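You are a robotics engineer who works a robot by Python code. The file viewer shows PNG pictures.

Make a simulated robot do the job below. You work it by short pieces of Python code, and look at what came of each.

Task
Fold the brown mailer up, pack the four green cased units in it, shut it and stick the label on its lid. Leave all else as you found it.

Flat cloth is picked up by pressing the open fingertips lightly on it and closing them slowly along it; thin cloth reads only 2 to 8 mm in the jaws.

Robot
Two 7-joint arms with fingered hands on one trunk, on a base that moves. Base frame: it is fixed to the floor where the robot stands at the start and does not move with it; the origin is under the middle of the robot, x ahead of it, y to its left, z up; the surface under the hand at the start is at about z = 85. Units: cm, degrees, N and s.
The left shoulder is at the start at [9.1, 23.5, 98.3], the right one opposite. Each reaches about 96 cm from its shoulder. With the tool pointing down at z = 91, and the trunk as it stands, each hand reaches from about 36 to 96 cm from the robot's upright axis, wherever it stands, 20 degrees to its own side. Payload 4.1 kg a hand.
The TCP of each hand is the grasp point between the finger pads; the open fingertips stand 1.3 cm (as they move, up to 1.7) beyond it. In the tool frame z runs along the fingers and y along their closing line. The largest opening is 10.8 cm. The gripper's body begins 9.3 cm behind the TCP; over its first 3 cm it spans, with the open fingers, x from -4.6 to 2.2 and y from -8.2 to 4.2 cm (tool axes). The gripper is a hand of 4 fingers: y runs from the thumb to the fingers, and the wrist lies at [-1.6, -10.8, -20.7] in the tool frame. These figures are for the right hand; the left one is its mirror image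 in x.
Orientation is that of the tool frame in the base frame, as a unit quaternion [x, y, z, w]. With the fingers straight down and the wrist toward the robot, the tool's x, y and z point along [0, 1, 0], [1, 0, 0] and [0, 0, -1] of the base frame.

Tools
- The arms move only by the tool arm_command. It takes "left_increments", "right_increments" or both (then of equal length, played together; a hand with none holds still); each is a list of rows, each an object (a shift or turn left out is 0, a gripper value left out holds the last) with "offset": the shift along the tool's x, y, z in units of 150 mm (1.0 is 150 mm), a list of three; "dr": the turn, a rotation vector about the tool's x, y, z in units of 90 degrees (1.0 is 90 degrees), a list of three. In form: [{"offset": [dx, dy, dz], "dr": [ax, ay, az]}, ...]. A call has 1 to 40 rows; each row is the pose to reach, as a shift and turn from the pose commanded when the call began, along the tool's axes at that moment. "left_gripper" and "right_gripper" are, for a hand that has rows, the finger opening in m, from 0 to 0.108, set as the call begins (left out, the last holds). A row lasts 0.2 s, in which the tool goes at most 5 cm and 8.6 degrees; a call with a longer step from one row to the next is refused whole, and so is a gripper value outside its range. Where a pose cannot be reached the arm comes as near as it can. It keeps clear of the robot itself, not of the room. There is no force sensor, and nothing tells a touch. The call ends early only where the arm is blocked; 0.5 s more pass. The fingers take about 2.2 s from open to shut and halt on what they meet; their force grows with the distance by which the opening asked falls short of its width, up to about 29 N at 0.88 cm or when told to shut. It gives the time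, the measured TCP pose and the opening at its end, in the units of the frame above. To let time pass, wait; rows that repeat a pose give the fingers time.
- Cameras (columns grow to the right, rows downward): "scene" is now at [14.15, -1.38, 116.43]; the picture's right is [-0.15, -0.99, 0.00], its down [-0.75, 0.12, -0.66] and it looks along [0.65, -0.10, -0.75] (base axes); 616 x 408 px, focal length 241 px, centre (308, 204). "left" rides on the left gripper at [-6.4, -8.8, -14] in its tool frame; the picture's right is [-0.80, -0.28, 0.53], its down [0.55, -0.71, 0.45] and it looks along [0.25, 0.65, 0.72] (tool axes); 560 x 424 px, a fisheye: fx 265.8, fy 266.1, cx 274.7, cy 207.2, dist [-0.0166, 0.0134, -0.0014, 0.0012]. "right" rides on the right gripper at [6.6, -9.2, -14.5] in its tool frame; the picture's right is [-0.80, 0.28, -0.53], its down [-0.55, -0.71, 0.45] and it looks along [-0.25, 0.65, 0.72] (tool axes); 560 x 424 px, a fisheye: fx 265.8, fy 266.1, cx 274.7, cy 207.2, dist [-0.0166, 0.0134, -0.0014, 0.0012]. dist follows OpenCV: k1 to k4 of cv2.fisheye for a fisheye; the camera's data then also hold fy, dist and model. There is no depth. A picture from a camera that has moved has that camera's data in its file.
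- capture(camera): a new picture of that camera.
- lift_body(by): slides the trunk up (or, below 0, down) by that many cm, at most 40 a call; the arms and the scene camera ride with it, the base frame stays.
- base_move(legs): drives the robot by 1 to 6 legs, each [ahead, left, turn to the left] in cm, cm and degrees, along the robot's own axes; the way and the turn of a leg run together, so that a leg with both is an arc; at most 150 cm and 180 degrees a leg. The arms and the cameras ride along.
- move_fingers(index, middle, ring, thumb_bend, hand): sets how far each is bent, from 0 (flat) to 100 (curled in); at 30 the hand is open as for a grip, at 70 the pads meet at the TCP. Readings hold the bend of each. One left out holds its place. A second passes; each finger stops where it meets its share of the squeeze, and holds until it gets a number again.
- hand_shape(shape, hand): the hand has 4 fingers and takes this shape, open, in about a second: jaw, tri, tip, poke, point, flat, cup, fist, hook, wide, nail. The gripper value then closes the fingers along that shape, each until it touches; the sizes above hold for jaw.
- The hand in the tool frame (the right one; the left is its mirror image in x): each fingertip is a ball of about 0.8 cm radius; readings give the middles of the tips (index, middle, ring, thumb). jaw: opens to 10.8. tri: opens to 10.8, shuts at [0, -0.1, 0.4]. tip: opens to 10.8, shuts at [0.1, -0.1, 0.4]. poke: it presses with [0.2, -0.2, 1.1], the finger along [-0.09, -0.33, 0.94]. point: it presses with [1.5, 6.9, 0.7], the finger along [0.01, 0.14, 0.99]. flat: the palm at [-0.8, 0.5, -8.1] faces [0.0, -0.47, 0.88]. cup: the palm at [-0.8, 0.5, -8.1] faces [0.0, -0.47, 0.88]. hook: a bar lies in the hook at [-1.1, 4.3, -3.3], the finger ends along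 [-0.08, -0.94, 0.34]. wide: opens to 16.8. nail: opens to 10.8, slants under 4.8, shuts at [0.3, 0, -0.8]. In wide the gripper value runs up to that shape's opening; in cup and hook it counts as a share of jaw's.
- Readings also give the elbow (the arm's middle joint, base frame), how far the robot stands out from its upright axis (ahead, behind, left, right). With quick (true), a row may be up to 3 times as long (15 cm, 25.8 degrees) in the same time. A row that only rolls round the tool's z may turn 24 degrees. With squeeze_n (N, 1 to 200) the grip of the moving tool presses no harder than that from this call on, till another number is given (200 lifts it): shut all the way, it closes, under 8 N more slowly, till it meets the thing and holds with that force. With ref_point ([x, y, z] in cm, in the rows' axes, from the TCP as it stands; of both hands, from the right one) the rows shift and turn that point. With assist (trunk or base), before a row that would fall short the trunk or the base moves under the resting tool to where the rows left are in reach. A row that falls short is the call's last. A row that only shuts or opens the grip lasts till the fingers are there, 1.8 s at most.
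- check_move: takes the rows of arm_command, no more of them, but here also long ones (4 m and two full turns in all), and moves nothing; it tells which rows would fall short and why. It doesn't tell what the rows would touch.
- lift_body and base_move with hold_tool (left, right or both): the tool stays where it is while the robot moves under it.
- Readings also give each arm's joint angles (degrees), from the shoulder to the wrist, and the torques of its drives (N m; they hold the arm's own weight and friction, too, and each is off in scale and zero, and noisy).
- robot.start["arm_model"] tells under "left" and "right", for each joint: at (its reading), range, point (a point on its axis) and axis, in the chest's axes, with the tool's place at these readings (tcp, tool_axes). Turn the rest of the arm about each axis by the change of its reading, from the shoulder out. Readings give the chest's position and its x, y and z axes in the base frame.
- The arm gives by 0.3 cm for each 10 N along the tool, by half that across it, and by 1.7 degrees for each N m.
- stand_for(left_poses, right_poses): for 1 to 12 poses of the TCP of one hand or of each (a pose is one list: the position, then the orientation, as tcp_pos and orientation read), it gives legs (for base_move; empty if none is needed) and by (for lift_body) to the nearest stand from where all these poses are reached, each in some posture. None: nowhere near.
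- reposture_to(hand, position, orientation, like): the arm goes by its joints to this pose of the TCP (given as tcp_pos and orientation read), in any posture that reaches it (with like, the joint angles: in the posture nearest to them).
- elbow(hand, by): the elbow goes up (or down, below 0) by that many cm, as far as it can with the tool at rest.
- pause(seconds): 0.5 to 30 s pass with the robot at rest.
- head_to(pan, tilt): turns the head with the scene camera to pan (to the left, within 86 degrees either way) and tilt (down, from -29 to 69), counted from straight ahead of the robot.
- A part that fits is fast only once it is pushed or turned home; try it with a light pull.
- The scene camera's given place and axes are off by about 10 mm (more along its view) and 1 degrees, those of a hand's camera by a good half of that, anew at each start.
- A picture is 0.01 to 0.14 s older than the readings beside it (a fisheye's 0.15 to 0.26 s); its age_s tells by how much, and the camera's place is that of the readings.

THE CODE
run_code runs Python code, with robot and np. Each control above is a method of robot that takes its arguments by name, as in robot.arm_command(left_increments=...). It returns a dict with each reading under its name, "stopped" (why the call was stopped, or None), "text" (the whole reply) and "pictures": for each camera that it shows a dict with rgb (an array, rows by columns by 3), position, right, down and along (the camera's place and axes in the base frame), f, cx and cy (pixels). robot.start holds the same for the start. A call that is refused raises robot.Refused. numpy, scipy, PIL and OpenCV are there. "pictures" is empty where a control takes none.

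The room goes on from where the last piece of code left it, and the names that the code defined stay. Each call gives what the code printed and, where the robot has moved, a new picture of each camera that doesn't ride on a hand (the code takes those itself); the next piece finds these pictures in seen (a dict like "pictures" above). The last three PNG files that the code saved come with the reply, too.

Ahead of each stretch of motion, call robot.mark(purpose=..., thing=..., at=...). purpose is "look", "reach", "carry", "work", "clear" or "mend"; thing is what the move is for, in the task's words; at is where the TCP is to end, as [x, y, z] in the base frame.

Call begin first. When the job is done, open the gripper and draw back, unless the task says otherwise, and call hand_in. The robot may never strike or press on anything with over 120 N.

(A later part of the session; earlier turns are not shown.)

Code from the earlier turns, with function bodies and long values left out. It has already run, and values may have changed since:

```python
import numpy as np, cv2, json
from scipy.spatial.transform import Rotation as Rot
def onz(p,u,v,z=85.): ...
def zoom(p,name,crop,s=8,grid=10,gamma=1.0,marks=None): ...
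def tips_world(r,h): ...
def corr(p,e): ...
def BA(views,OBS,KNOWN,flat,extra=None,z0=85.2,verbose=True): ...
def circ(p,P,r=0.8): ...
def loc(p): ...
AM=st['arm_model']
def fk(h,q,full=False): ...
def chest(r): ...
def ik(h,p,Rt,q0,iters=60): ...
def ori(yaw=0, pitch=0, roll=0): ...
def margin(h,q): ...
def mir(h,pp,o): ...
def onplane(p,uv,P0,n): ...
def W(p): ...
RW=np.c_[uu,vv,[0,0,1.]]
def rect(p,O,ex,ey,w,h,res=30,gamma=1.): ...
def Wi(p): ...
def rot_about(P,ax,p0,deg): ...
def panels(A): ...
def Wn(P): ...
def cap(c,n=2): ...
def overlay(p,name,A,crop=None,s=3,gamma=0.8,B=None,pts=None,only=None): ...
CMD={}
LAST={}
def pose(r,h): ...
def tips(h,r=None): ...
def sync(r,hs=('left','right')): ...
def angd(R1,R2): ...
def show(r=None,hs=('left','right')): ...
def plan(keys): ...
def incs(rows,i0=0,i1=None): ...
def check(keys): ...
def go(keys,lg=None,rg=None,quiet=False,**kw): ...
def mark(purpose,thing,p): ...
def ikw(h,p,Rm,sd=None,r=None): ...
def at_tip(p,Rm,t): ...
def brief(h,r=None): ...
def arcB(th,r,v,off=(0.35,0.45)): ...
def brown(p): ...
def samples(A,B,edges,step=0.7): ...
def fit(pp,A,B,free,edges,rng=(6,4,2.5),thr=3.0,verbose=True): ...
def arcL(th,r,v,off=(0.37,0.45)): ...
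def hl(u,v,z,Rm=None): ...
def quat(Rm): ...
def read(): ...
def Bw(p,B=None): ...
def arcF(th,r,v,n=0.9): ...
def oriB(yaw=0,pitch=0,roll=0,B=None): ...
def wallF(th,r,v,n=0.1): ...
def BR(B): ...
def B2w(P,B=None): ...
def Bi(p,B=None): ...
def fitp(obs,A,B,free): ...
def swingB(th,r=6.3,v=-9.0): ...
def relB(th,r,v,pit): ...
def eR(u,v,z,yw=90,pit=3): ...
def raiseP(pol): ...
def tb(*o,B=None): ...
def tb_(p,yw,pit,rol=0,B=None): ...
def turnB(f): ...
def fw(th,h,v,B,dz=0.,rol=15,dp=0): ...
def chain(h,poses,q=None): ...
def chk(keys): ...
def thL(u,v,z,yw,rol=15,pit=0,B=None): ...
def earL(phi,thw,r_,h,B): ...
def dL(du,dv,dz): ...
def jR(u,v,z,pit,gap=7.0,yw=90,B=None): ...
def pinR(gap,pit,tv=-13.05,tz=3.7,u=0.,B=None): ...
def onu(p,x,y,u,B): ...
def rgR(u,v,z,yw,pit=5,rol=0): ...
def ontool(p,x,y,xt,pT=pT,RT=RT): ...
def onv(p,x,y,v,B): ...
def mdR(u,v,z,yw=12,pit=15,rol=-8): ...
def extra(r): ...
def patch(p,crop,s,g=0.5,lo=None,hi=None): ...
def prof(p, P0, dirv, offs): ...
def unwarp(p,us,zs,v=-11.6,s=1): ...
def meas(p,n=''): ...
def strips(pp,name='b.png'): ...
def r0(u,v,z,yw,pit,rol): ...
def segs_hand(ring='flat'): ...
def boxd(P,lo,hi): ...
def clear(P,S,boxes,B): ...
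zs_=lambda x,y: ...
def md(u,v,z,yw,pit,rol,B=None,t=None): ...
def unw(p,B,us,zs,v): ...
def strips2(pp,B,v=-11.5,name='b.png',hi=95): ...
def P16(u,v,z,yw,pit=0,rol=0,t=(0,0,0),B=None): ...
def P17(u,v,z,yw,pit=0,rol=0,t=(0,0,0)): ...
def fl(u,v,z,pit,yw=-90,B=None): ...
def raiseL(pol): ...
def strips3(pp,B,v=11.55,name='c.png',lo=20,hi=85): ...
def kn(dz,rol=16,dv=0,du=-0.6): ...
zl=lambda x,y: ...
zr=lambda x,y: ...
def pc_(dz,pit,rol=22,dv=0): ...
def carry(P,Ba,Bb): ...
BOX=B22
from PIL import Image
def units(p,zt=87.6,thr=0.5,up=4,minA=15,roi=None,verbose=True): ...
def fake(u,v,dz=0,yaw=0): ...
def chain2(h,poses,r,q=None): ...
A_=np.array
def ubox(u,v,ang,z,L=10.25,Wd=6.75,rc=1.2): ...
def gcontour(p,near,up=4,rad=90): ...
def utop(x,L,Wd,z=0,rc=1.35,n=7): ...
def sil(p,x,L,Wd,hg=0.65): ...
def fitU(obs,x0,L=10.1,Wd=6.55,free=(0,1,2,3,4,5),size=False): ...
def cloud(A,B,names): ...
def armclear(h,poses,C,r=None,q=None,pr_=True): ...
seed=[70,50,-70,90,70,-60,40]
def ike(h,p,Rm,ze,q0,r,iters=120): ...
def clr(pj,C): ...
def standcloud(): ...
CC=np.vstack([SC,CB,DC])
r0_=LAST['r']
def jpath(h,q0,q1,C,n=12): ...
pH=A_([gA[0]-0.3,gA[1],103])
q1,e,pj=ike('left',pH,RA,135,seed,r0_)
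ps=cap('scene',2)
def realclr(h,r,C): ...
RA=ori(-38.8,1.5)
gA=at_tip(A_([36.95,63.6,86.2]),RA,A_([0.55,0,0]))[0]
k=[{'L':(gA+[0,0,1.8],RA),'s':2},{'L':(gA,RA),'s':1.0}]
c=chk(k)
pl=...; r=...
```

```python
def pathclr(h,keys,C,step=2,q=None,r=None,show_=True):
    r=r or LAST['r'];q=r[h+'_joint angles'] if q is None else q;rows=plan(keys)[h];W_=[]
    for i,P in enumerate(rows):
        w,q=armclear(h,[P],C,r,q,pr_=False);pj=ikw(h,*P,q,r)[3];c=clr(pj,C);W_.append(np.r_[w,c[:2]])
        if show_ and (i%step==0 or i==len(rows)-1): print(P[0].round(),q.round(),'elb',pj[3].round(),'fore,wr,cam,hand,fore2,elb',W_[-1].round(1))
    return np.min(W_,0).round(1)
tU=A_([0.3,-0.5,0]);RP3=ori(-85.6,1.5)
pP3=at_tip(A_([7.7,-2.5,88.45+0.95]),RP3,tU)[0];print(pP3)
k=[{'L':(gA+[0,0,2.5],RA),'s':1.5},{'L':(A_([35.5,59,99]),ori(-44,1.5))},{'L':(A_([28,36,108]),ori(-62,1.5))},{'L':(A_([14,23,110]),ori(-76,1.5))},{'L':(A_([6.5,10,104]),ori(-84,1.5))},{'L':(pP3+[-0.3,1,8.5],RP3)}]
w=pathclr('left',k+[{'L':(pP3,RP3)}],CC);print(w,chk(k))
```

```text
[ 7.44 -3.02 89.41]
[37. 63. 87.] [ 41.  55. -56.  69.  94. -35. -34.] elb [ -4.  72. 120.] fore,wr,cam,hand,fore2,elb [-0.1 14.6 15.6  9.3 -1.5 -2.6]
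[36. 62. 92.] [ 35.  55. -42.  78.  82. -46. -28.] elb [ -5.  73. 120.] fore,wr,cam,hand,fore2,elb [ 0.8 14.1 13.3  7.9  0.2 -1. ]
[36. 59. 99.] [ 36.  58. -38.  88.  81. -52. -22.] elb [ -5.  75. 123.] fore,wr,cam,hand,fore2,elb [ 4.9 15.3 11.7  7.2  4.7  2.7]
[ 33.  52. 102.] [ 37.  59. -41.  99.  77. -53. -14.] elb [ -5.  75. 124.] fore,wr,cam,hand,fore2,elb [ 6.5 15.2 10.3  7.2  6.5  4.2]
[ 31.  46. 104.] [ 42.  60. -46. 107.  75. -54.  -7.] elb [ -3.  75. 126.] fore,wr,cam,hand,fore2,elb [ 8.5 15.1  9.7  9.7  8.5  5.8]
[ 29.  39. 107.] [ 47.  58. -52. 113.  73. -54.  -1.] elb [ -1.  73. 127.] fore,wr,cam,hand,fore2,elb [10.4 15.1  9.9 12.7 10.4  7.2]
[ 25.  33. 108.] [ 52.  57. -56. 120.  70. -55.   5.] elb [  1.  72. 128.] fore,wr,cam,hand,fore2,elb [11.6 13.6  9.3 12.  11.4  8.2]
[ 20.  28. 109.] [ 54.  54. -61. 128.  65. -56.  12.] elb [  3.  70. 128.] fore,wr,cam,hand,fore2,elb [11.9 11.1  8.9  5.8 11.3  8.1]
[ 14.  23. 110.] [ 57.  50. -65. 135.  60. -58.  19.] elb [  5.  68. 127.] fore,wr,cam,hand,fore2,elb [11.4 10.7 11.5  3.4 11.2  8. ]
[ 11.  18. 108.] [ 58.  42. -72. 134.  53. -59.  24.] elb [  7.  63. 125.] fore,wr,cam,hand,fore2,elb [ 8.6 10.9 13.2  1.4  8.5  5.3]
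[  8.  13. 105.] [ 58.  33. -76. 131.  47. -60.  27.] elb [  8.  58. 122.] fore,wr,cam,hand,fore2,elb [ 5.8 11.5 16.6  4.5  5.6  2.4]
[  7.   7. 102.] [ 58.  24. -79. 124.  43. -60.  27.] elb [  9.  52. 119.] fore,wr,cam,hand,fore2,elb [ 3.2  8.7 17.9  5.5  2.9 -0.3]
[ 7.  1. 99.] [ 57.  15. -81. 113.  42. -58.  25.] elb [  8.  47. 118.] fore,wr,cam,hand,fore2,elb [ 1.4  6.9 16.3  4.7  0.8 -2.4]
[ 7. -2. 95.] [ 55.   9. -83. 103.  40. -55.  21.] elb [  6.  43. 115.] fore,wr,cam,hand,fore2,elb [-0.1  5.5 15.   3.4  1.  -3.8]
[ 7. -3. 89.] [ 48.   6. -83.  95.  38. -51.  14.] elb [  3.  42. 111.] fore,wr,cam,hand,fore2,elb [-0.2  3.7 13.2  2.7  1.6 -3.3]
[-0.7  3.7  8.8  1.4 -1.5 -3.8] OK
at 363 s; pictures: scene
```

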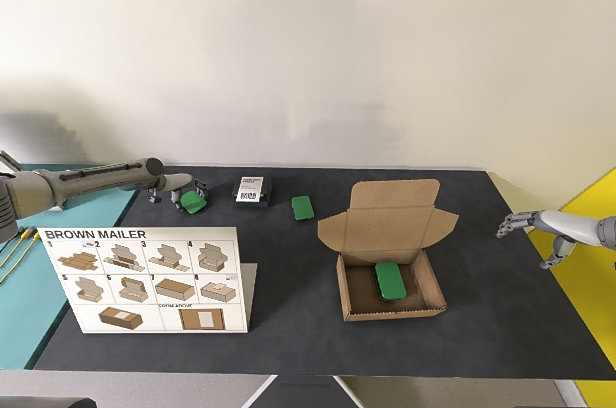

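```python
def ikm(h,p,Rm,q0,r=None,wt=None,iters=25):
    cp,cR=chest(r or LAST['r']);pc=cR.T@(W(p)-cp);Rt=cR.T@RW@Rm
    lo,hi=np.array(AM[h]['range']).T;q=np.array(q0,float);wt=np.ones(7) if wt is None else np.array(wt,float)
    for it in range(iters):
        pt,Rc,pj,ax=fk(h,q,True)
        e=np.r_[pc-pt,20*Rot.from_matrix(Rt@Rc.T).as_rotvec()]
        if np.linalg.norm(e)<0.01: break
        J=np.r_[np.cross(ax,pt-pj).T,20*ax.T]*wt
        dq=wt*(J.T@np.linalg.solve(J@J.T+1*np.eye(6),e))
        n=np.abs(dq).max()
        if n>0.1: dq*=0.1/n
        q=np.clip(q+np.degrees(dq),lo+1,hi-1)
    pt,Rc,pj,ax=fk(h,q,True)
    return q,np.linalg.norm(e),A_([Wi(cp+cR@x) for x in pj])
q=[57.7,72.4,-72.2,87.2,101.2,-34.3,-20.6]
for z in np.linspace(103,91,7): q,e,pj=ikm('left',A_([37,63.1,z]),RA,q)
print(q.round(1),pj[3].round())
q=[58.0,62.4,-84.4,72.8,115.8,-24.0,-36.4]
for z in np.linspace(91,86.2,4): q,e,pj=ikm('left',A_([36.7,63.1,z]),RA,q)
print(q.round(1),pj[3].round())
HANDP=[(0.9,6.2,.4),(-2.8,6.2,0),(-3.2,6.6,-4),(.9,6.6,-4),(-.7,-6.1,.2),(0,-5.7,-4.3),(1.3,3.4,-8.6),(-3.8,3.4,-8.6),(1,-7,-11),(-3.5,-7,-11),(-3.5,3,-11),(1,3,-11)]
def pathclr(h,keys,C,step=2,q=None,r=None,show_=True,rows=None):
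    r=r or LAST['r'];q=r[h+'_joint angles'] if q is None else q;rows=rows or plan(keys)[h];W_=[];sx=1 if h=='right' else -1
    d=lambda X:np.linalg.norm(np.atleast_2d(X)[:,None]-C[None],axis=2).min()
    for i,(p,Rm) in enumerate(rows):
        q,e,pj=ikm(h,p,Rm,q,r)
        W_.append(np.r_[clr(pj,C),d(p+Rm@A_([6.6*sx,-9.2,-14.5]))-2.8,d(p+(A_(HANDP)*[sx,1,1])@Rm.T)-1.2])
        if show_ and (i%step==0 or i==len(rows)-1): print(p.round(),q.round(),'e%.1f'%e,'elb',pj[3].round(),'fore,elb,wr,cam,hand',W_[-1].round(1))
    return np.min(W_,0).round(1),q
w=pathclr('left',k+[{'L':(pP3,RP3)}],CC);print(w)
```

```text
[ 50.1  61.3 -71.5  73.3 103.7 -29.3 -31.6] [ -1.  74. 128.]
[ 52.5  56.9 -79.9  65.  117.7 -24.8 -43.9] [  1.  72. 127.]
[37. 63. 87.] [ 53.  59. -80.  68. 116. -25. -41.] e0.0 elb [  1.  72. 128.] fore,elb,wr,cam,hand [ 4.2  2.7 14.6 15.6  9.3]
[36. 62. 92.] [ 59.  64. -85.  77. 113. -23. -34.] e0.0 elb [  0.  74. 132.] fore,elb,wr,cam,hand [ 7.6  7.  14.1 13.3  7.9]
[36. 59. 99.] [ 66.  69. -90.  88. 109. -24. -26.] e0.0 elb [ -0.  75. 137.] fore,elb,wr,cam,hand [12.4 12.6 15.3 11.7  7.2]
[ 33.  52. 102.] [ 73.  70. -97.  99.  98. -21. -12.] e0.0 elb [  1.  75. 140.] fore,elb,wr,cam,hand [14.  15.  15.2 10.3  7.2]
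[ 31.  46. 104.] [  78.   69. -101.  108.   86.  -21.    1.] e0.0 elb [  2.  73. 142.] fore,elb,wr,cam,hand [15.4 16.6 15.1  9.7  9.7]
[ 29.  39. 107.] [  81.   66. -100.  114.   78.  -23.   10.] e0.0 elb [  3.  72. 142.] fore,elb,wr,cam,hand [16.8 17.7 15.1  9.9 12.7]
[ 25.  33. 108.] [ 82.  64. -98. 121.  70. -27.  19.] e0.0 elb [  4.  71. 142.] fore,elb,wr,cam,hand [16.6 17.9 13.6  9.3 12. ]
[ 20.  28. 109.] [ 80.  61. -96. 128.  60. -31.  27.] e0.0 elb [  5.  70. 141.] fore,elb,wr,cam,hand [15.  17.  11.1  8.9  5.8]
[ 14.  23. 110.] [ 79.  56. -94. 134.  53. -37.  34.] e0.0 elb [  8.  67. 139.] fore,elb,wr,cam,hand [14.6 15.9 10.7 11.5  3.4]
[ 11.  18. 108.] [ 76.  47. -93. 133.  46. -41.  39.] e0.0 elb [ 10.  63. 135.] fore,elb,wr,cam,hand [12.7 12.2 10.9 13.2  1.4]
[  8.  13. 105.] [ 74.  37. -94. 130.  41. -45.  42.] e0.0 elb [ 12.  58. 132.] fore,elb,wr,cam,hand [10.6  8.7 11.5 16.6  4.5]
[  7.   7. 102.] [ 72.  27. -94. 123.  39. -46.  42.] e0.0 elb [ 13.  52. 129.] fore,elb,wr,cam,hand [ 8.3  5.7  8.7 17.9  5.5]
[ 7.  1. 99.] [ 72.  18. -95. 112.  40. -44.  41.] e0.0 elb [ 12.  46. 126.] fore,elb,wr,cam,hand [ 6.4  3.2  6.9 16.3  4.7]
[ 7. -2. 95.] [ 69.  11. -97. 103.  39. -41.  39.] e0.0 elb [ 11.  42. 123.] fore,elb,wr,cam,hand [ 4.2  1.   5.5 15.   3.4]
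[ 7. -3. 89.] [  64.    8. -100.   94.   36.  -36.   36.] e0.0 elb [  9.  41. 120.] fore,elb,wr,cam,hand [ 1.7 -2.5  3.7 13.2  2.7]
(array([ 1.7, -2.5,  3.7,  8.8,  1.4]), array([ 64.41,   7.92, -99.73,  94.37,  36.22, -36.42,  36.49]))
at 363 s; pictures: none, as the robot has not moved
```

```python
k=[{'L':(gA+[0,0,2.5],RA),'s':1.5},{'L':(A_([35.5,59,99]),ori(-44,1.5))},{'L':(A_([27,36,108]),ori(-62,1.5))},{'L':(A_([12,24,110]),ori(-76,1.5))},{'L':(A_([5.8,11,105]),ori(-84,1.5))},{'L':(pP3+[-0.6,2,10.5],RP3)}]
w,q_=pathclr('left',k,CC,show_=False);c=chk(k);print(w,c)
if c=='OK' and w.min()>2:
    mark('carry','green unit 3 into the mailer',pP3)
    r=go(k);print(realclr('left',r,CC),r['left_bend'])
    ps=cap('scene',3);pl=cap('left',3)
    Image.fromarray(pl['rgb']).resize((1120,848),Image.LANCZOS).save('b.png')
    for ze in (130,133,136):
        q,e,pj=ike('left',*CMD['left'],ze,r['left_joint angles'],r)
        print(ze,q.round(),pj[3].round(),pathclr('left',[{'L':(pP3,RP3),'s':2}],CC,q=q,show_=False))
```

```text
[4.2 2.7 7.2 8.5 2.5] OK
t 369.0 stopped None
left jaw p [ 7.05 -1.16 99.92] err [ 0.21 -0.14  0.01] ang 0.5 gap 5.98 bend [50.0, 50.0, 49.0, 47.0]
   tips [[6.41, -4.65, 99.59], [8.36, -4.55, 99.6], [10.06, -4.58, 99.97], [7.12, 3.21, 99.51]] 
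   q [73.7, 15.2, -94.8, 110.4, 41.2, -43.6, 41.8] tq [19.33, 3.3, 11.05, 2.34, -1.43, 0.85, 0.09] elbow [ 12.  44. 127.]
[7.4 4.2 7.2] [50.0, 50.0, 49.0, 47.0]
130 [  79.   15. -100.  110.   39.  -39.   48.] [ 13.  43. 130.] (array([ 3. , -0.5,  3.7, 13.2,  2.7]), array([  68.86,    7.68, -104.43,   93.97,   34.12,  -32.17,   43.75]))
133 [  84.   15. -105.  109.   36.  -34.   56.] [ 14.  42. 133.] (array([ 4.5,  1.3,  3.7, 13.2,  2.7]), array([  72.88,    7.04, -108.95,   93.35,   30.92,  -28.28,   51.67]))
136 [  89.   14. -110.  108.   31.  -29.   65.] [ 14.  40. 136.] (array([ 5.4,  3. ,  3.7, 13.2,  2.7]), array([  76.94,    6.04, -113.65,   92.38,   26.1 ,  -24.27,   61.28]))
at 369 s; pictures: scene, b.png
```

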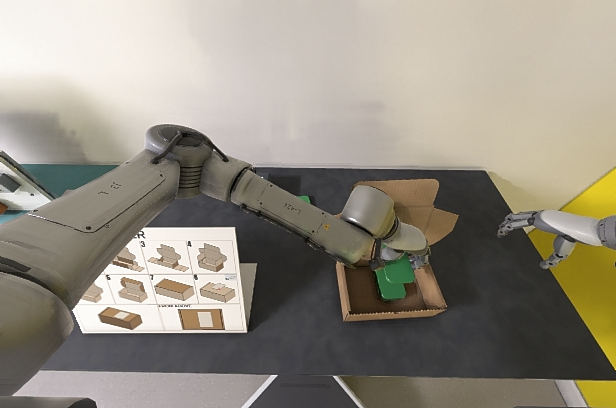

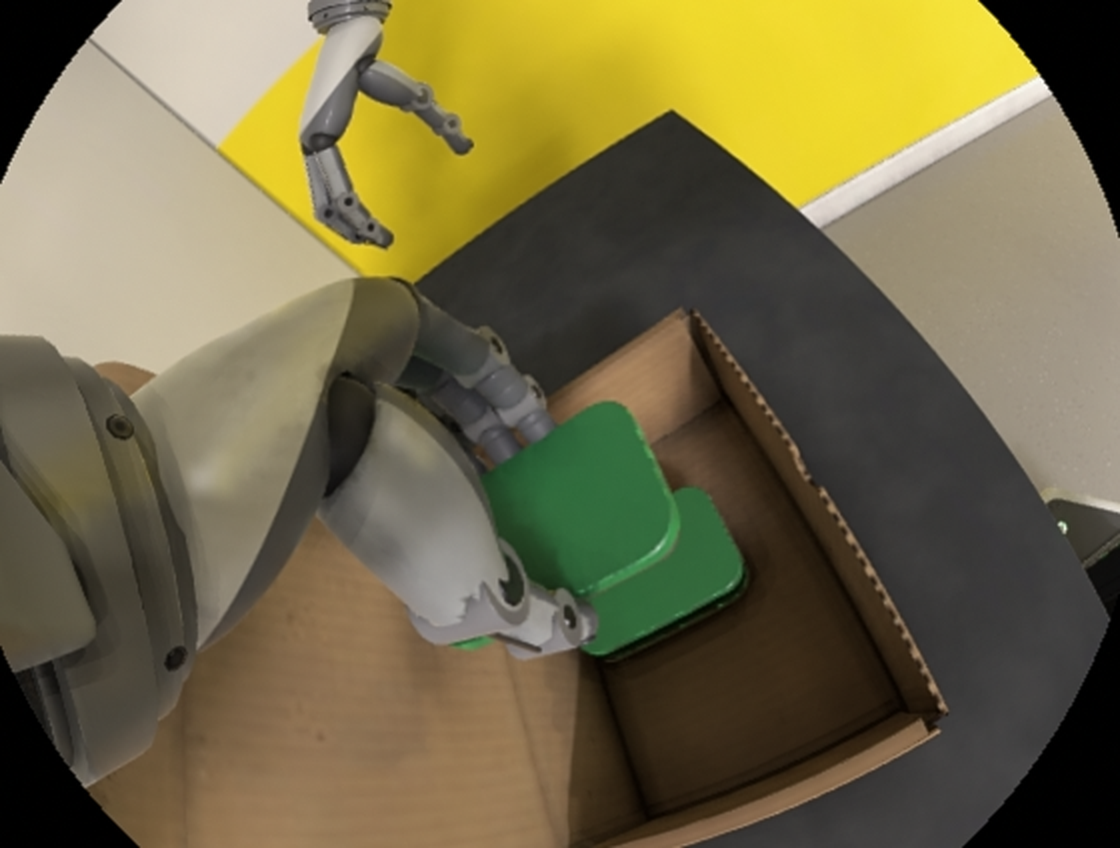

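```python
for zt in (88.4,):
    print([Wi(onz(pl,*px,zt)).round(2) for px in [(310,322),(360,297),(367,272),(356,251)]])
r=robot.elbow(hand='left',by=11);LAST['r']=r;print(realclr('left',r,CC),r['left_joint angles'],Wi(r['left_elbow']))
pP3=at_tip(A_([7.55,-2.45,88.45+0.95]),RP3,A_([0.3,-0.4,0]))[0]
k=[{'L':(pP3+[0,0,1.6],RP3),'s':2.5}]
w,q_=pathclr('left',k+[{'L':(pP3,RP3)}],CC,show_=False);c=chk(k);print(w,c)
if c=='OK' and w.min()>2:
    r=go(k);print(realclr('left',r,CC),r['left_bend'])
    ps=cap('scene',4);pl=cap('left',4)
    zoom(pl,'b.png',(180,150,430,400),4,gamma=0.5)
    zoom(ps,'a.png',(330,220,460,330),8,gamma=0.7)
```

```text
[array([10.33,  1.4 , 88.4 ]), array([ 4.23,  1.01, 88.4 ]), array([ 2.57, -1.19, 88.4 ]), array([ 2.79, -4.03, 88.4 ])]
[ 9.4 12.2  7.4] [91.6, 13.0, -113.0, 108.0, 26.4, -26.1, 72.1] [ 14.12  39.28 137.44]
[ 5.5  3.9  3.8 13.3  2.8] OK
t 372.3 stopped None
left jaw p [ 7.88 -2.49 91.03] err [0.6  0.39 0.02] ang 0.3 gap 5.97 bend [50.0, 50.0, 49.0, 47.0]
   tips [[7.24, -5.98, 90.7], [9.19, -5.88, 90.72], [10.89, -5.91, 91.1], [7.96, 1.88, 90.63]] 
   q [81.5, 7.0, -116.0, 94.8, 22.0, -22.8, 69.4] tq [19.66, 4.26, 9.11, 0.46, -0.76, 0.36, -0.03] elbow [ 12.  38. 130.]
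[5.9 5.2 4. ] [50.0, 50.0, 49.0, 47.0]
at 372 s; pictures: scene, b.png, a.png
```

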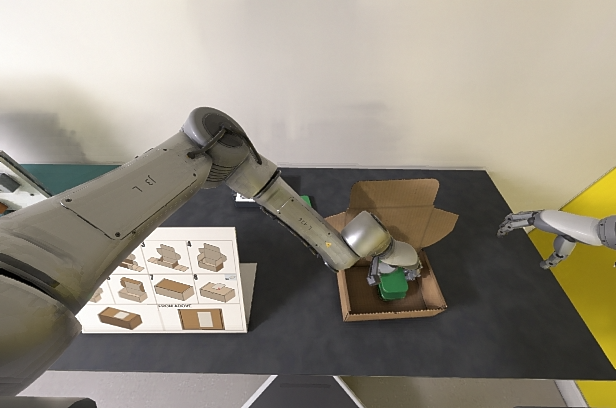

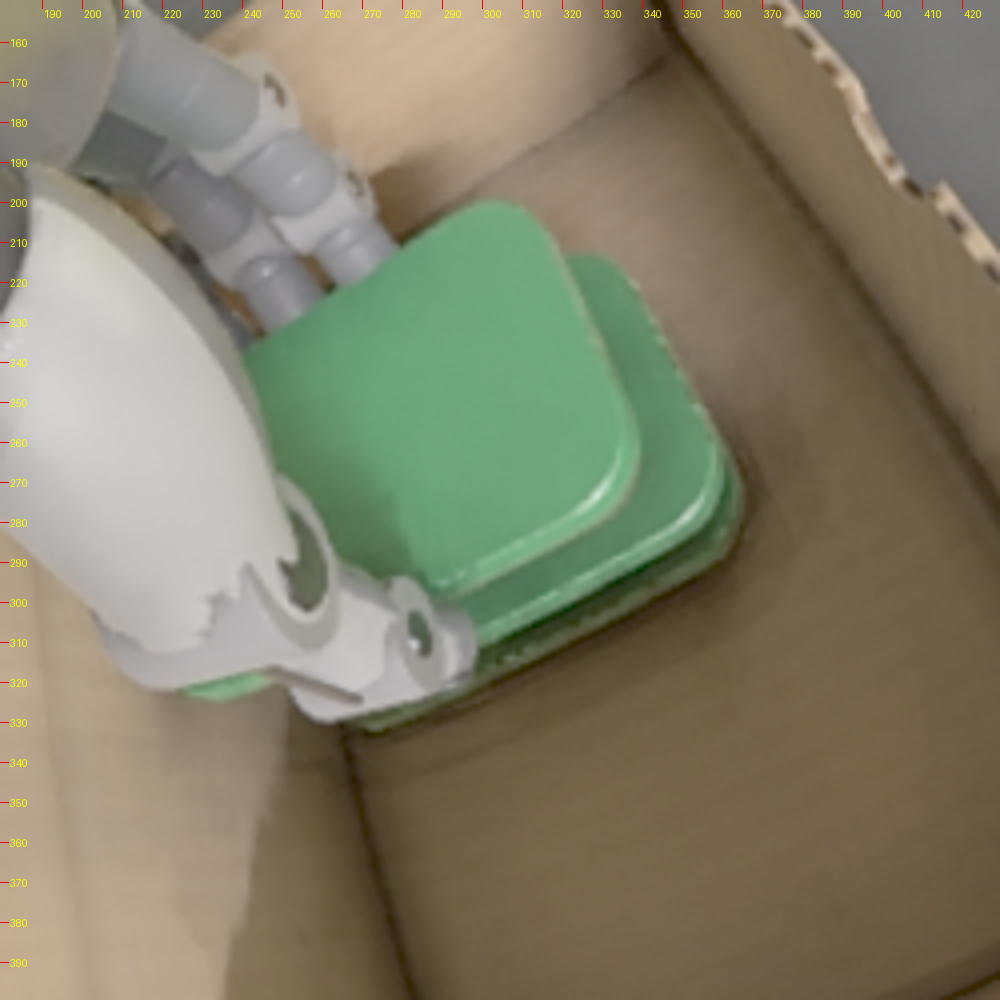

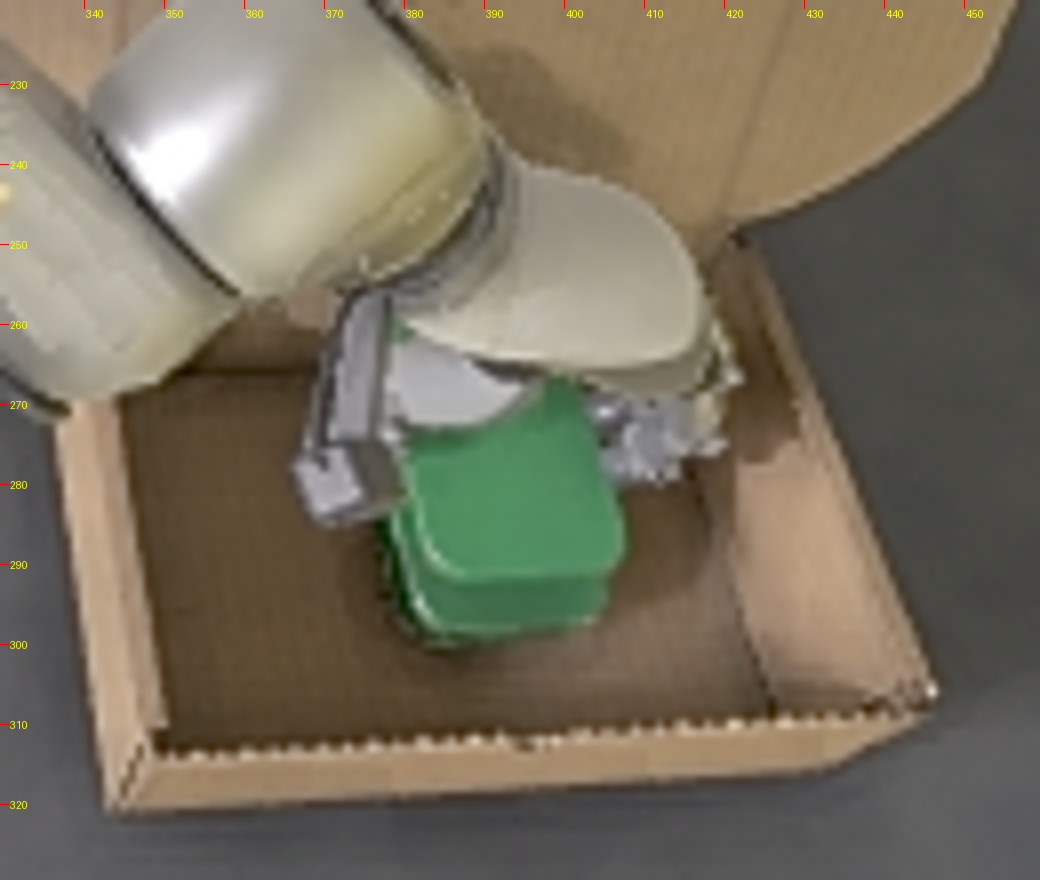

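```python
def edgeoff(p,held,stack,zh,zs):
    H=A_([Bi(Wi(onz(p,*px,zh)),BOX) for px in held]);S_=A_([Bi(Wi(onz(p,*px,zs)),BOX) for px in stack]);print(H.round(2),S_.round(2));return S_-H
d=edgeoff(pl,[(318,216),(333,247),(318,278),(295,291)],[(339,221),(357,256),(340,286),(305,306)],91.6,88.45)
du=d[:2,0].mean();dv=d[2:,1].mean();print(du,dv)
sh=BR(BOX)@A_([np.clip(du,-1.5,1.5),np.clip(dv,-1,1),0])
pP3b=pP3+sh+[0,0,-0.1]
k=[{'L':(pP3b+[0,0,0.8],RP3),'n':2},{'L':(pP3b,RP3),'n':2}]
r=go(k)
ps=cap('scene',4);pl=cap('left',4)
zoom(pl,'b.png',(180,150,430,400),4,gamma=0.5)
zoom(ps,'a.png',(330,220,460,330),8,gamma=0.7)
```

```text
[[-2.52 -2.75  6.05]
 [-2.5  -0.    6.05]
 [-0.8   1.37  6.05]
 [ 0.95  1.38  6.05]] [[-3.32 -3.58  2.9 ]
 [-3.26 -0.08  2.9 ]
 [-1.17  1.31  2.9 ]
 [ 1.89  1.39  2.9 ]]
-0.7789827055488554 -0.02756480548850848
Traceback (most recent call last):
  File "code208", line 5, in <module>
    sh=BR(BOX)@A_([np.clip(du,-1.5,1.5),np.clip(dv,-1,1),0])
       ~~~~~~~^~~~~~~~~~~~~~~~~~~~~~~~~~~~~~~~~~~~~~~~~~~~~~
ValueError: matmul: Input operand 0 does not have enough dimensions (has 0, gufunc core with signature (n?,k),(k,m?)->(n?,m?) requires 1)
at 372 s; pictures: none, as the robot has not moved
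```

```python
def Bv(v,B=None): return Bw(A_(v,float),B or BOX)-Bw(np.zeros(3),B or BOX)
pP3b=pP3+Bv([du,dv,0])+[0,0,-0.1]
k=[{'L':(pP3b+[0,0,0.8],RP3),'n':2},{'L':(pP3b,RP3),'n':2}]
r=go(k)
ps=cap('scene',4);pl=cap('left',4)
zoom(pl,'b.png',(180,150,430,400),4,gamma=0.5)
zoom(ps,'a.png',(330,220,460,330),8,gamma=0.7)
```

```text
t 373.6 stopped None
left jaw p [ 7.06 -2.92 89.34] err [0.56 0.04 0.03] ang 0.2 gap 5.97 bend [50.0, 50.0, 49.0, 47.0]
   tips [[6.42, -6.42, 89.0], [8.37, -6.32, 89.02], [10.07, -6.36, 89.41], [7.15, 1.45, 88.95]] 
   q [79.0, 5.7, -116.1, 93.2, 20.9, -23.6, 68.9] tq [19.52, 3.63, 9.26, 1.71, -0.88, 0.34, 0.01] elbow [ 12.  37. 128.]
at 374 s; pictures: scene, b.png, a.png
```

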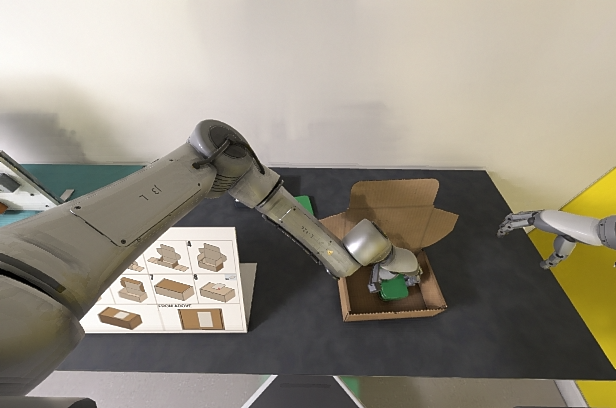

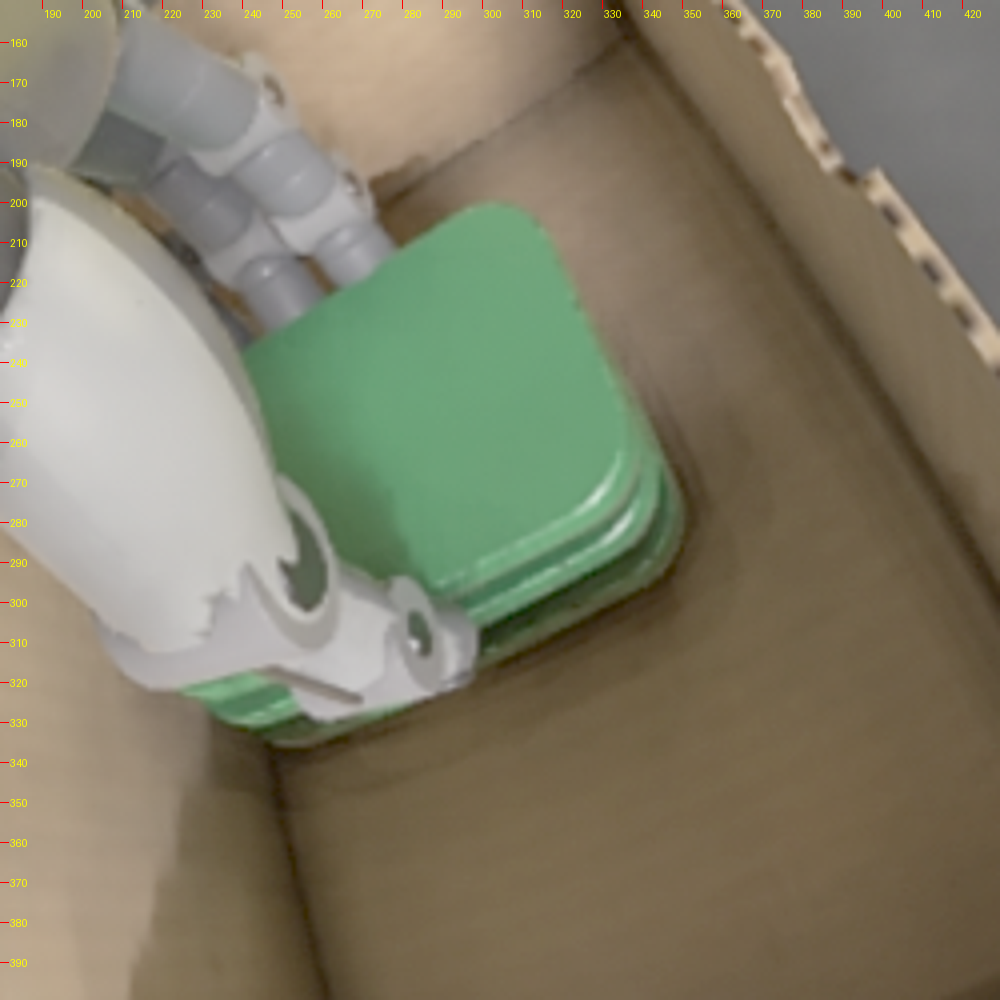

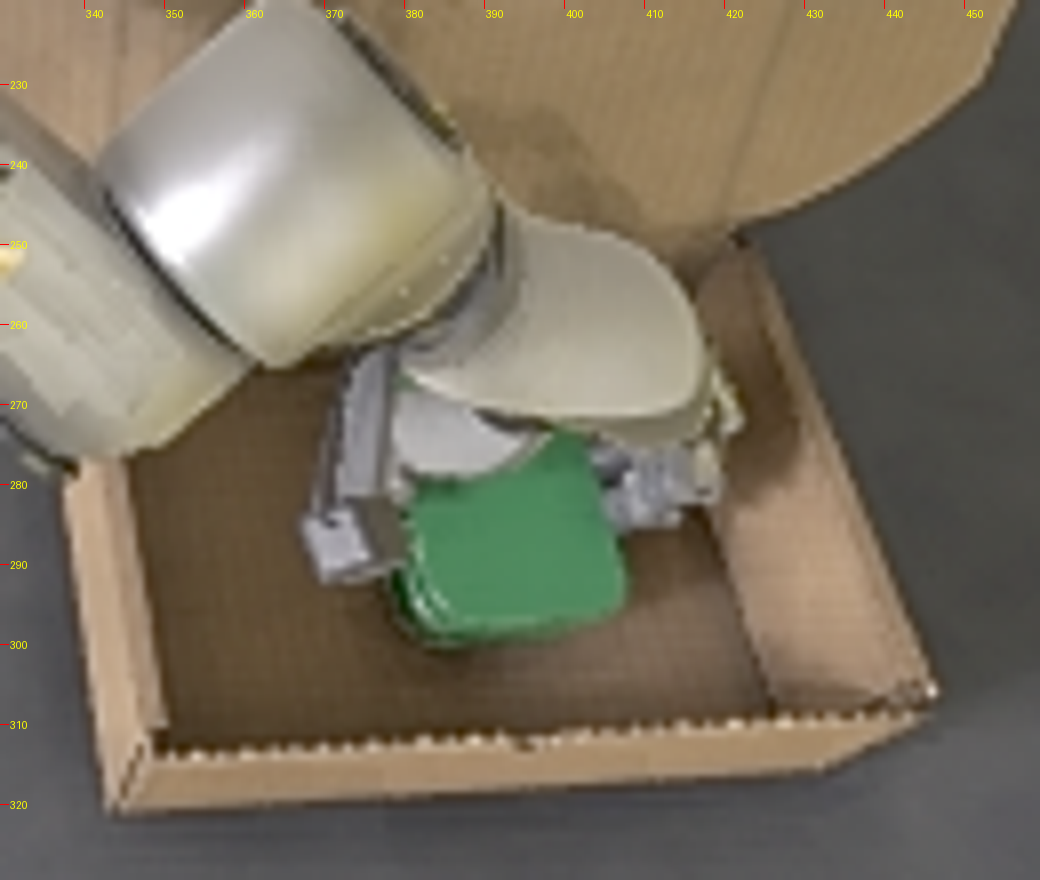

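```python
RB=ori(-77,1.5);gB=at_tip(A_([34.9,23.6,86.2]),RB,A_([0.55,0,0]))[0]
kx=[{'L':(pP3b+[0,0,-0.1],RP3),'n':3},{'L':(pP3b+[0,0,3.5],RP3),'s':2},{'L':(pP3b+[-0.8,2,9.5],RP3)},{'L':(A_([5,16,104]),ori(-84))},{'L':(A_([13,27.5,106]),ori(-81))},{'L':(A_([26,29,102]),ori(-78))},{'L':(gB+[-0.5,0.5,7],RB)},{'L':(gB+[0,0,4.8],RB),'s':2.5}]
w,q_=pathclr('left',kx+[{'L':(gB,RB)}],CC);c=chk(kx);print(w,c)
```

```text
[ 7. -3. 89.] [  79.    5. -116.   93.   21.  -23.   69.] e0.0 elb [ 12.  37. 128.] fore,elb,wr,cam,hand [ 6.1  3.7  4.5 14.   3.6]
[ 7. -3. 89.] [  79.    5. -116.   93.   21.  -23.   69.] e0.0 elb [ 12.  37. 127.] fore,elb,wr,cam,hand [ 6.1  3.6  4.5 14.   3.6]
[ 7. -3. 93.] [  83.    7. -115.   98.   23.  -25.   70.] e0.0 elb [ 13.  37. 131.] fore,elb,wr,cam,hand [ 7.1  6.5  5.6 15.1  4.1]
[ 6. -1. 99.] [  90.   12. -113.  108.   25.  -28.   72.] e0.0 elb [ 14.  39. 136.] fore,elb,wr,cam,hand [ 9.8 10.8  7.9 17.5  6. ]
[  5.   6. 101.] [  90.   22. -115.  119.   21.  -30.   73.] e0.0 elb [ 15.  45. 138.] fore,elb,wr,cam,hand [12.4 11.9  8.9 18.2  6.2]
[  5.  13. 103.] [  91.   33. -117.  128.   18.  -30.   72.] e0.0 elb [ 14.  52. 141.] fore,elb,wr,cam,hand [11.9 14.  12.4 17.3  6.6]
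[  7.  19. 104.] [  92.   43. -121.  132.   17.  -25.   69.] e0.0 elb [ 12.  58. 143.] fore,elb,wr,cam,hand [10.7 16.4  8.4 12.7  4.6]
[ 11.  25. 106.] [  95.   52. -126.  130.   18.  -16.   64.] e0.0 elb [  9.  63. 147.] fore,elb,wr,cam,hand [10.1 19.   5.9  8.2  0.6]
[ 16.  28. 105.] [  98.   53. -129.  123.   21.   -6.   61.] e0.0 elb [  8.  63. 148.] fore,elb,wr,cam,hand [10.9 20.1  6.7  5.   1.7]
[ 23.  29. 103.] [  97.   49. -132.  110.   25.    3.   60.] e0.0 elb [ 10.  61. 147.] fore,elb,wr,cam,hand [13.  19.6 10.2  4.6  6.8]
[ 28.  28. 100.] [  94.   42. -132.   97.   28.    9.   60.] e0.0 elb [ 12.  58. 144.] fore,elb,wr,cam,hand [15.1 17.6 13.8  7.5  8.3]
[32. 25. 95.] [  89.   34. -132.   83.   31.   14.   59.] e0.0 elb [ 13.  54. 140.] fore,elb,wr,cam,hand [15.3 14.3 13.8 11.5  4.2]
[34. 23. 91.] [  85.   27. -134.   71.   33.   19.   60.] e0.0 elb [ 14.  50. 135.] fore,elb,wr,cam,hand [13.8 11.1  9.6 12.5  5.2]
[34. 23. 86.] [  79.   23. -134.   63.   34.   21.   58.] e0.0 elb [ 13.  49. 130.] fore,elb,wr,cam,hand [9.3 7.4 5.1 9.1 4.6]
[6.1 3.6 4.5 4.  0.6] OK
at 374 s; pictures: scene
```

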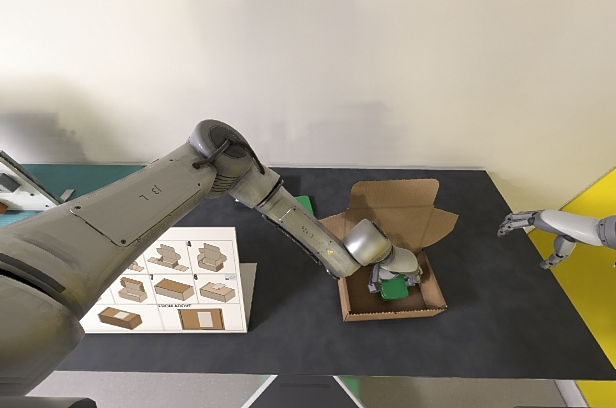

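```python
kx=[{'L':(pP3b+[0,0,-0.1],RP3),'n':3},{'L':(pP3b+[0,0,3.5],RP3),'s':2},{'L':(pP3b+[-0.8,2,10.5],RP3)},{'L':(A_([5.8,13,106.5]),ori(-84))},{'L':(A_([13,24.5,110.5]),ori(-81))},{'L':(A_([25,27,105.5]),ori(-78))},{'L':(gB+[-0.8,0.7,8],RB)},{'L':(gB+[0,0,4.8],RB),'s':2.5}]
w,q_=pathclr('left',kx+[{'L':(gB,RB)}],CC,show_=False);c=chk(kx);print(w,c)
if c=='OK' and w.min()>2:
    mark('reach','green unit (left, inner)',gB)
    r=go(kx,lg=8.8);print(realclr('left',r,CC))
    ps=cap('scene',4);pl=cap('left',4);plB=pl
    units(pl,86.8,up=2,minA=60);print('scene');units(ps,89.9)
    Image.fromarray(pl['rgb']).resize((1120,848),Image.LANCZOS).save('b.png')
    zoom(ps,'a.png',(330,220,460,330),8,gamma=0.7)
```

```text
[6.1 3.6 4.5 7.7 2.7] OK
t 380.1 stopped None
left jaw p [34.47 23.49 90.94] err [ 0.11  0.01 -0.06] ang 0.3 gap 8.81 bend [37.0, 37.0, 37.0, 38.0]
   tips [[34.78, 18.37, 90.57], [36.67, 18.64, 90.66], [38.24, 19.08, 91.14], [33.91, 28.66, 90.56]] 
   q [85.7, 26.8, -134.4, 72.3, 35.9, 18.1, 57.2] tq [26.35, 8.08, 6.14, -3.38, 0.19, 0.29, -0.02] elbow [ 14.  50. 136.]
[13.9 11.4  9.7]
  unit at u 34.59 v 23.46  L 9.35 W 6.79 long-axis 13.7 px [306. 268.]
scene
  unit at u 32.62 v 23.34  L 10.09 W 6.51 long-axis 14.2 px [302. 207.]
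  unit at u 7.43 v -2.21  L 10.65 W 7.52 long-axis 3.1 px [390. 280.]
at 380 s; pictures: scene, b.png, a.png
```

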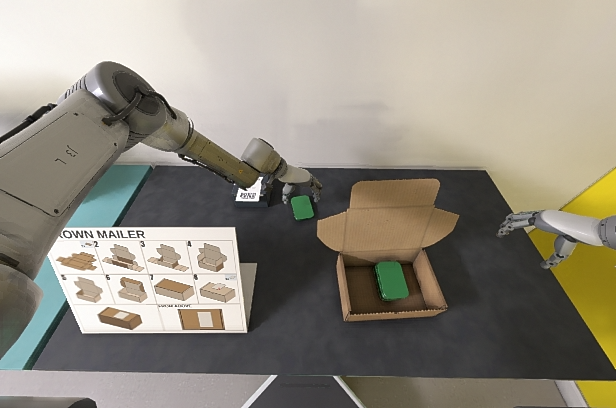

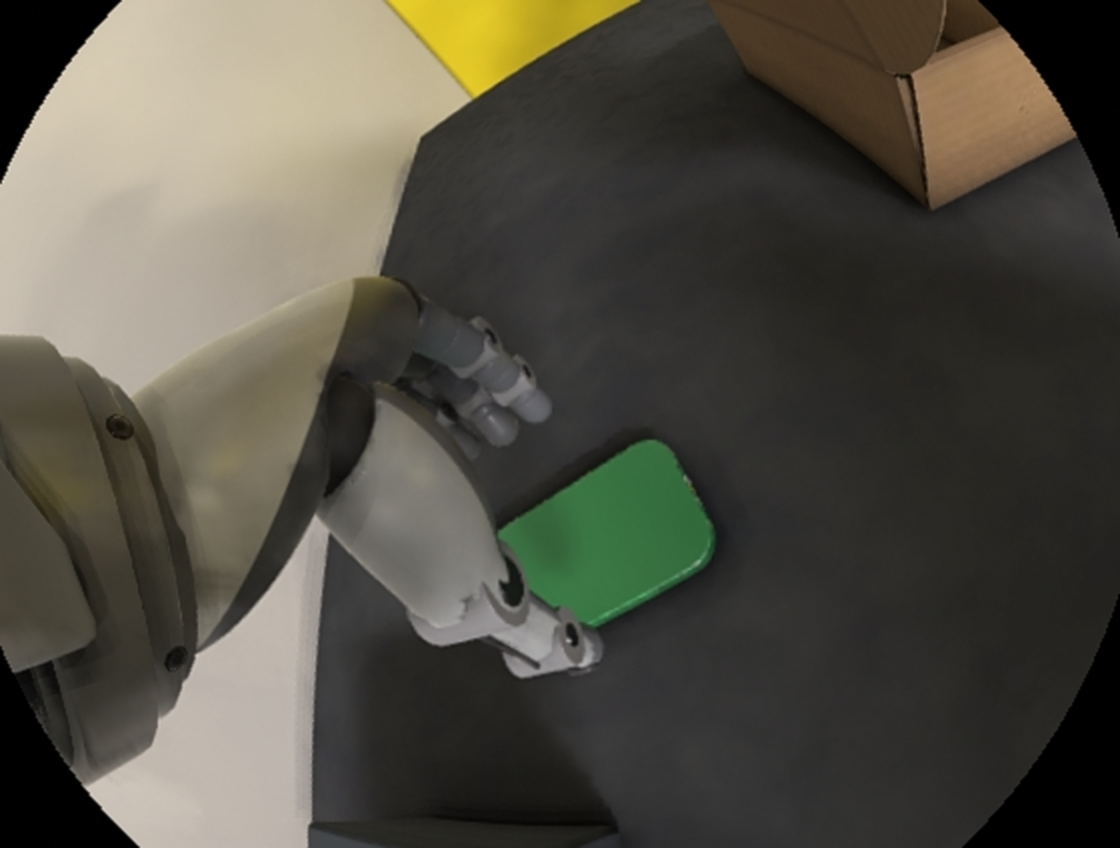

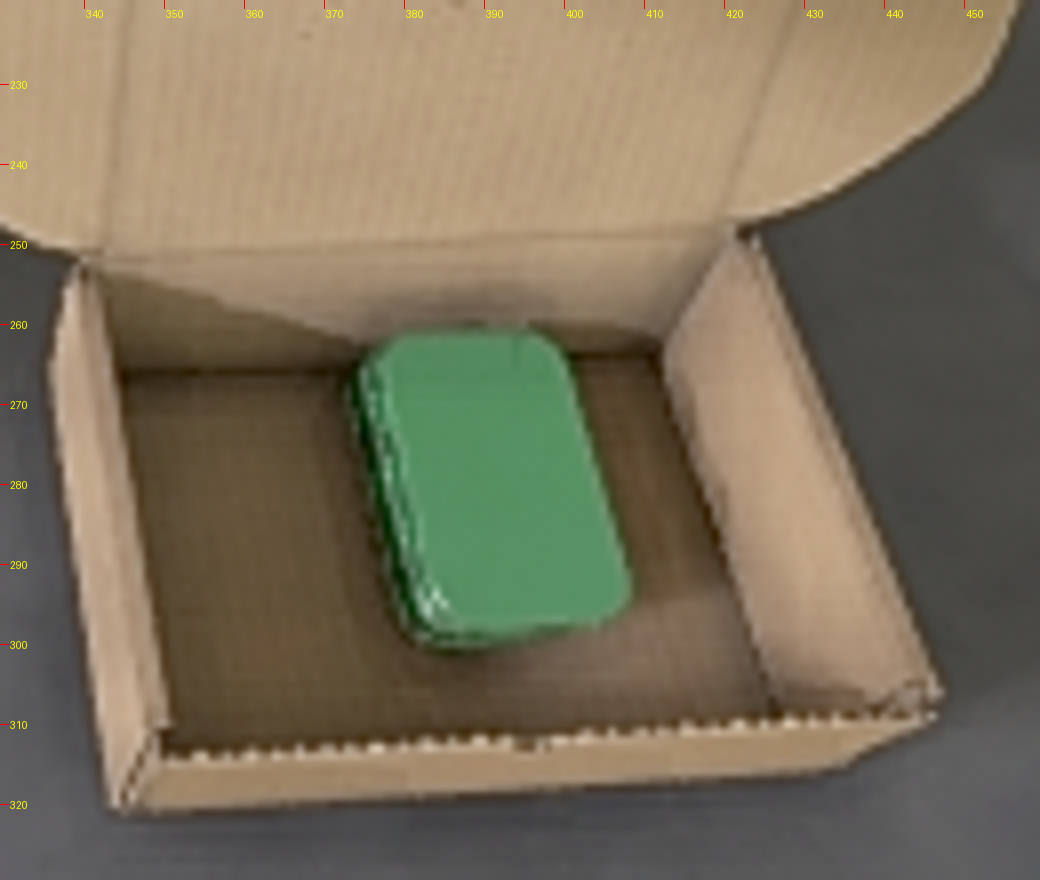

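```python
RB=ori(-76.4,1.5);gB=at_tip(A_([34.9,23.55,86.25]),RB,A_([0.55,0,0]))[0]
k=[{'L':(gB+[0,0,1.8],RB),'s':2},{'L':(gB,RB),'s':1.0}]
c=chk(k);print(c)
r=go(k);print(realclr('left',r,CC))
r=go([{'L':(gB,RB)}],lg=0,squeeze_n=10)
pl=cap('left',3)
print(r['left_bend'],r['left_fingertips'])
zoom(pl,'b.png',(160,150,390,380),4,gamma=0.5)
pP4=A_([7.3,-2.55,89.34+1.45])
k=[{'L':(gB+[0,0,2.5],RB),'s':1.5},{'L':(gB+[-1.5,1.5,9],RB)},{'L':(A_([25,27,106]),ori(-78,1.5))},{'L':(A_([13,24.5,110.5]),ori(-81,1.5))},{'L':(A_([5.8,13,106.5]),ori(-84,1.5))},{'L':(pP4+[-0.6,2,9],RP3)},{'L':(pP4+[0,0,1.6],RP3),'s':2.5}]
w,q_=pathclr('left',k+[{'L':(pP4,RP3)}],CC,step=4);c=chk(k);print(w,c)
```

```text
OK
t 381.3 stopped None
left jaw p [34.64 23.38 86.21] err [ 0.28 -0.04 -0.04] ang 0.3 gap 8.81 bend [37.0, 37.0, 37.0, 38.0]
   tips [[35.02, 18.26, 85.85], [36.9, 18.56, 85.93], [38.47, 19.02, 86.4], [33.98, 28.55, 85.81]] 
   q [80.1, 23.2, -134.3, 64.8, 36.6, 19.4, 56.1] tq [25.89, 7.01, 5.27, -2.73, 0.22, 0.46, 0.08] elbow [ 13.  49. 131.]
[9.6 7.7 5.4]
t 383.4 stopped None
left jaw p [34.62 23.47 86.29] err [0.25 0.05 0.04] ang 0.5 gap 6.11 bend [49.0, 49.0, 49.0, 47.0]
   tips [[34.76, 19.63, 86.07], [36.43, 20.11, 86.0], [38.21, 20.57, 86.18], [34.0, 27.64, 85.94]] 
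   q [80.3, 23.2, -134.6, 64.9, 36.6, 19.3, 56.4] tq [25.36, 5.68, 5.62, -2.05, 0.29, 0.5, 0.04] elbow [ 13.  49. 131.]
[49.0, 49.0, 49.0, 47.0] [[-0.78, 3.76, 0.3], [0.96, 3.69, 0.36], [2.79, 3.67, 0.17], [0.4, -4.2, 0.27]]
[34. 23. 88.] [  81.   24. -134.   66.   36.   19.   56.] e0.0 elb [ 14.  49. 132.] fore,elb,wr,cam,hand [10.6  8.5  6.3 10.   5.4]
[31. 25. 98.] [  92.   37. -132.   89.   33.   12.   58.] e0.0 elb [ 13.  55. 142.] fore,elb,wr,cam,hand [16.  16.2 16.2 10.3  6. ]
[ 22.  26. 107.] [ 102.   49. -131.  114.   29.    2.   60.] e0.0 elb [  9.  60. 150.] fore,elb,wr,cam,hand [15.3 22.7 11.9  7.7  5.4]
[ 11.  22. 110.] [ 100.   50. -123.  132.   24.  -16.   65.] e0.0 elb [  9.  61. 149.] fore,elb,wr,cam,hand [14.1 22.1 10.4 12.   3. ]
[  6.  10. 105.] [  93.   30. -114.  126.   22.  -29.   71.] e0.0 elb [ 14.  50. 142.] fore,elb,wr,cam,hand [14.2 15.4 11.  19.4  6.6]
[ 7. -1. 98.] [  89.   12. -113.  106.   26.  -26.   70.] e0.0 elb [ 14.  39. 135.] fore,elb,wr,cam,hand [ 8.5 10.1  6.6 16.1  4.6]
[ 7. -3. 91.] [  80.    7. -115.   95.   23.  -23.   67.] e0.0 elb [ 13.  38. 129.] fore,elb,wr,cam,hand [ 5.9  4.6  4.2 13.7  2.9]
[5.9 4.6 4.2 7.7 2.9] OK
at 383 s; pictures: scene, b.png
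```

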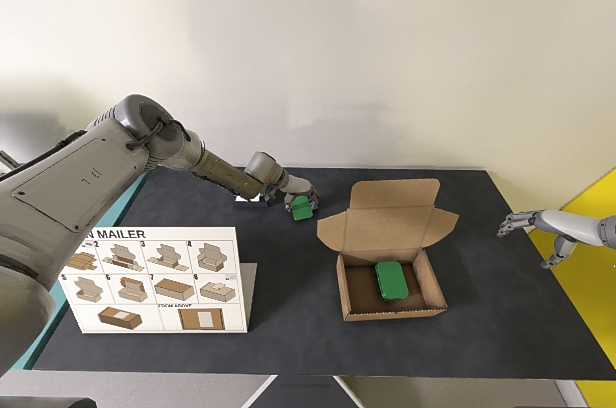

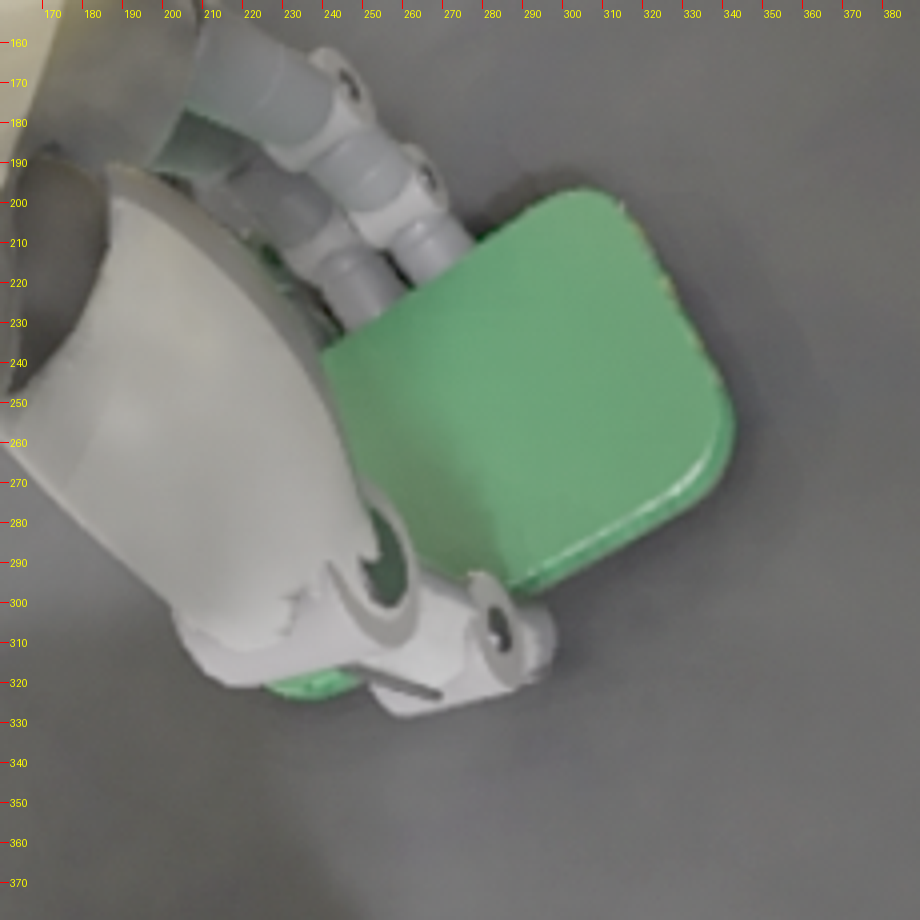

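```python
pP4=A_([6.85,-2.6,89.3+1.45]);RP4=ori(-86.2,1.5)
k[-2]={'L':(pP4+[-0.3,2,9],RP4)};k[-1]={'L':(pP4+[0,0,1.3],RP4),'s':2.5}
mark('carry','green unit 4 into the mailer',pP4)
r=go(k);print(realclr('left',r,CC),r['left_bend'])
ps=cap('scene',4);pl=cap('left',4)
zoom(pl,'b.png',(180,150,430,400),4,gamma=0.5)
zoom(ps,'a.png',(330,220,460,330),8,gamma=0.7)
```

```text
t 388.7 stopped None
left jaw p [ 7.34 -2.77 92.08] err [ 0.49 -0.17  0.03] ang 0.4 gap 6.03 bend [48.0, 48.0, 49.0, 47.0]
   tips [[6.75, -6.53, 91.66], [8.57, -6.46, 91.66], [10.32, -6.3, 92.18], [7.48, 1.3, 91.61]] 
   q [82.8, 7.8, -114.6, 97.5, 24.7, -24.0, 67.3] tq [20.46, 4.44, 9.77, 1.21, -0.94, 0.39, 0.1] elbow [ 13.  38. 130.]
[6.4 5.8 4.8] [48.0, 48.0, 49.0, 47.0]
at 389 s; pictures: scene, b.png, a.png
```

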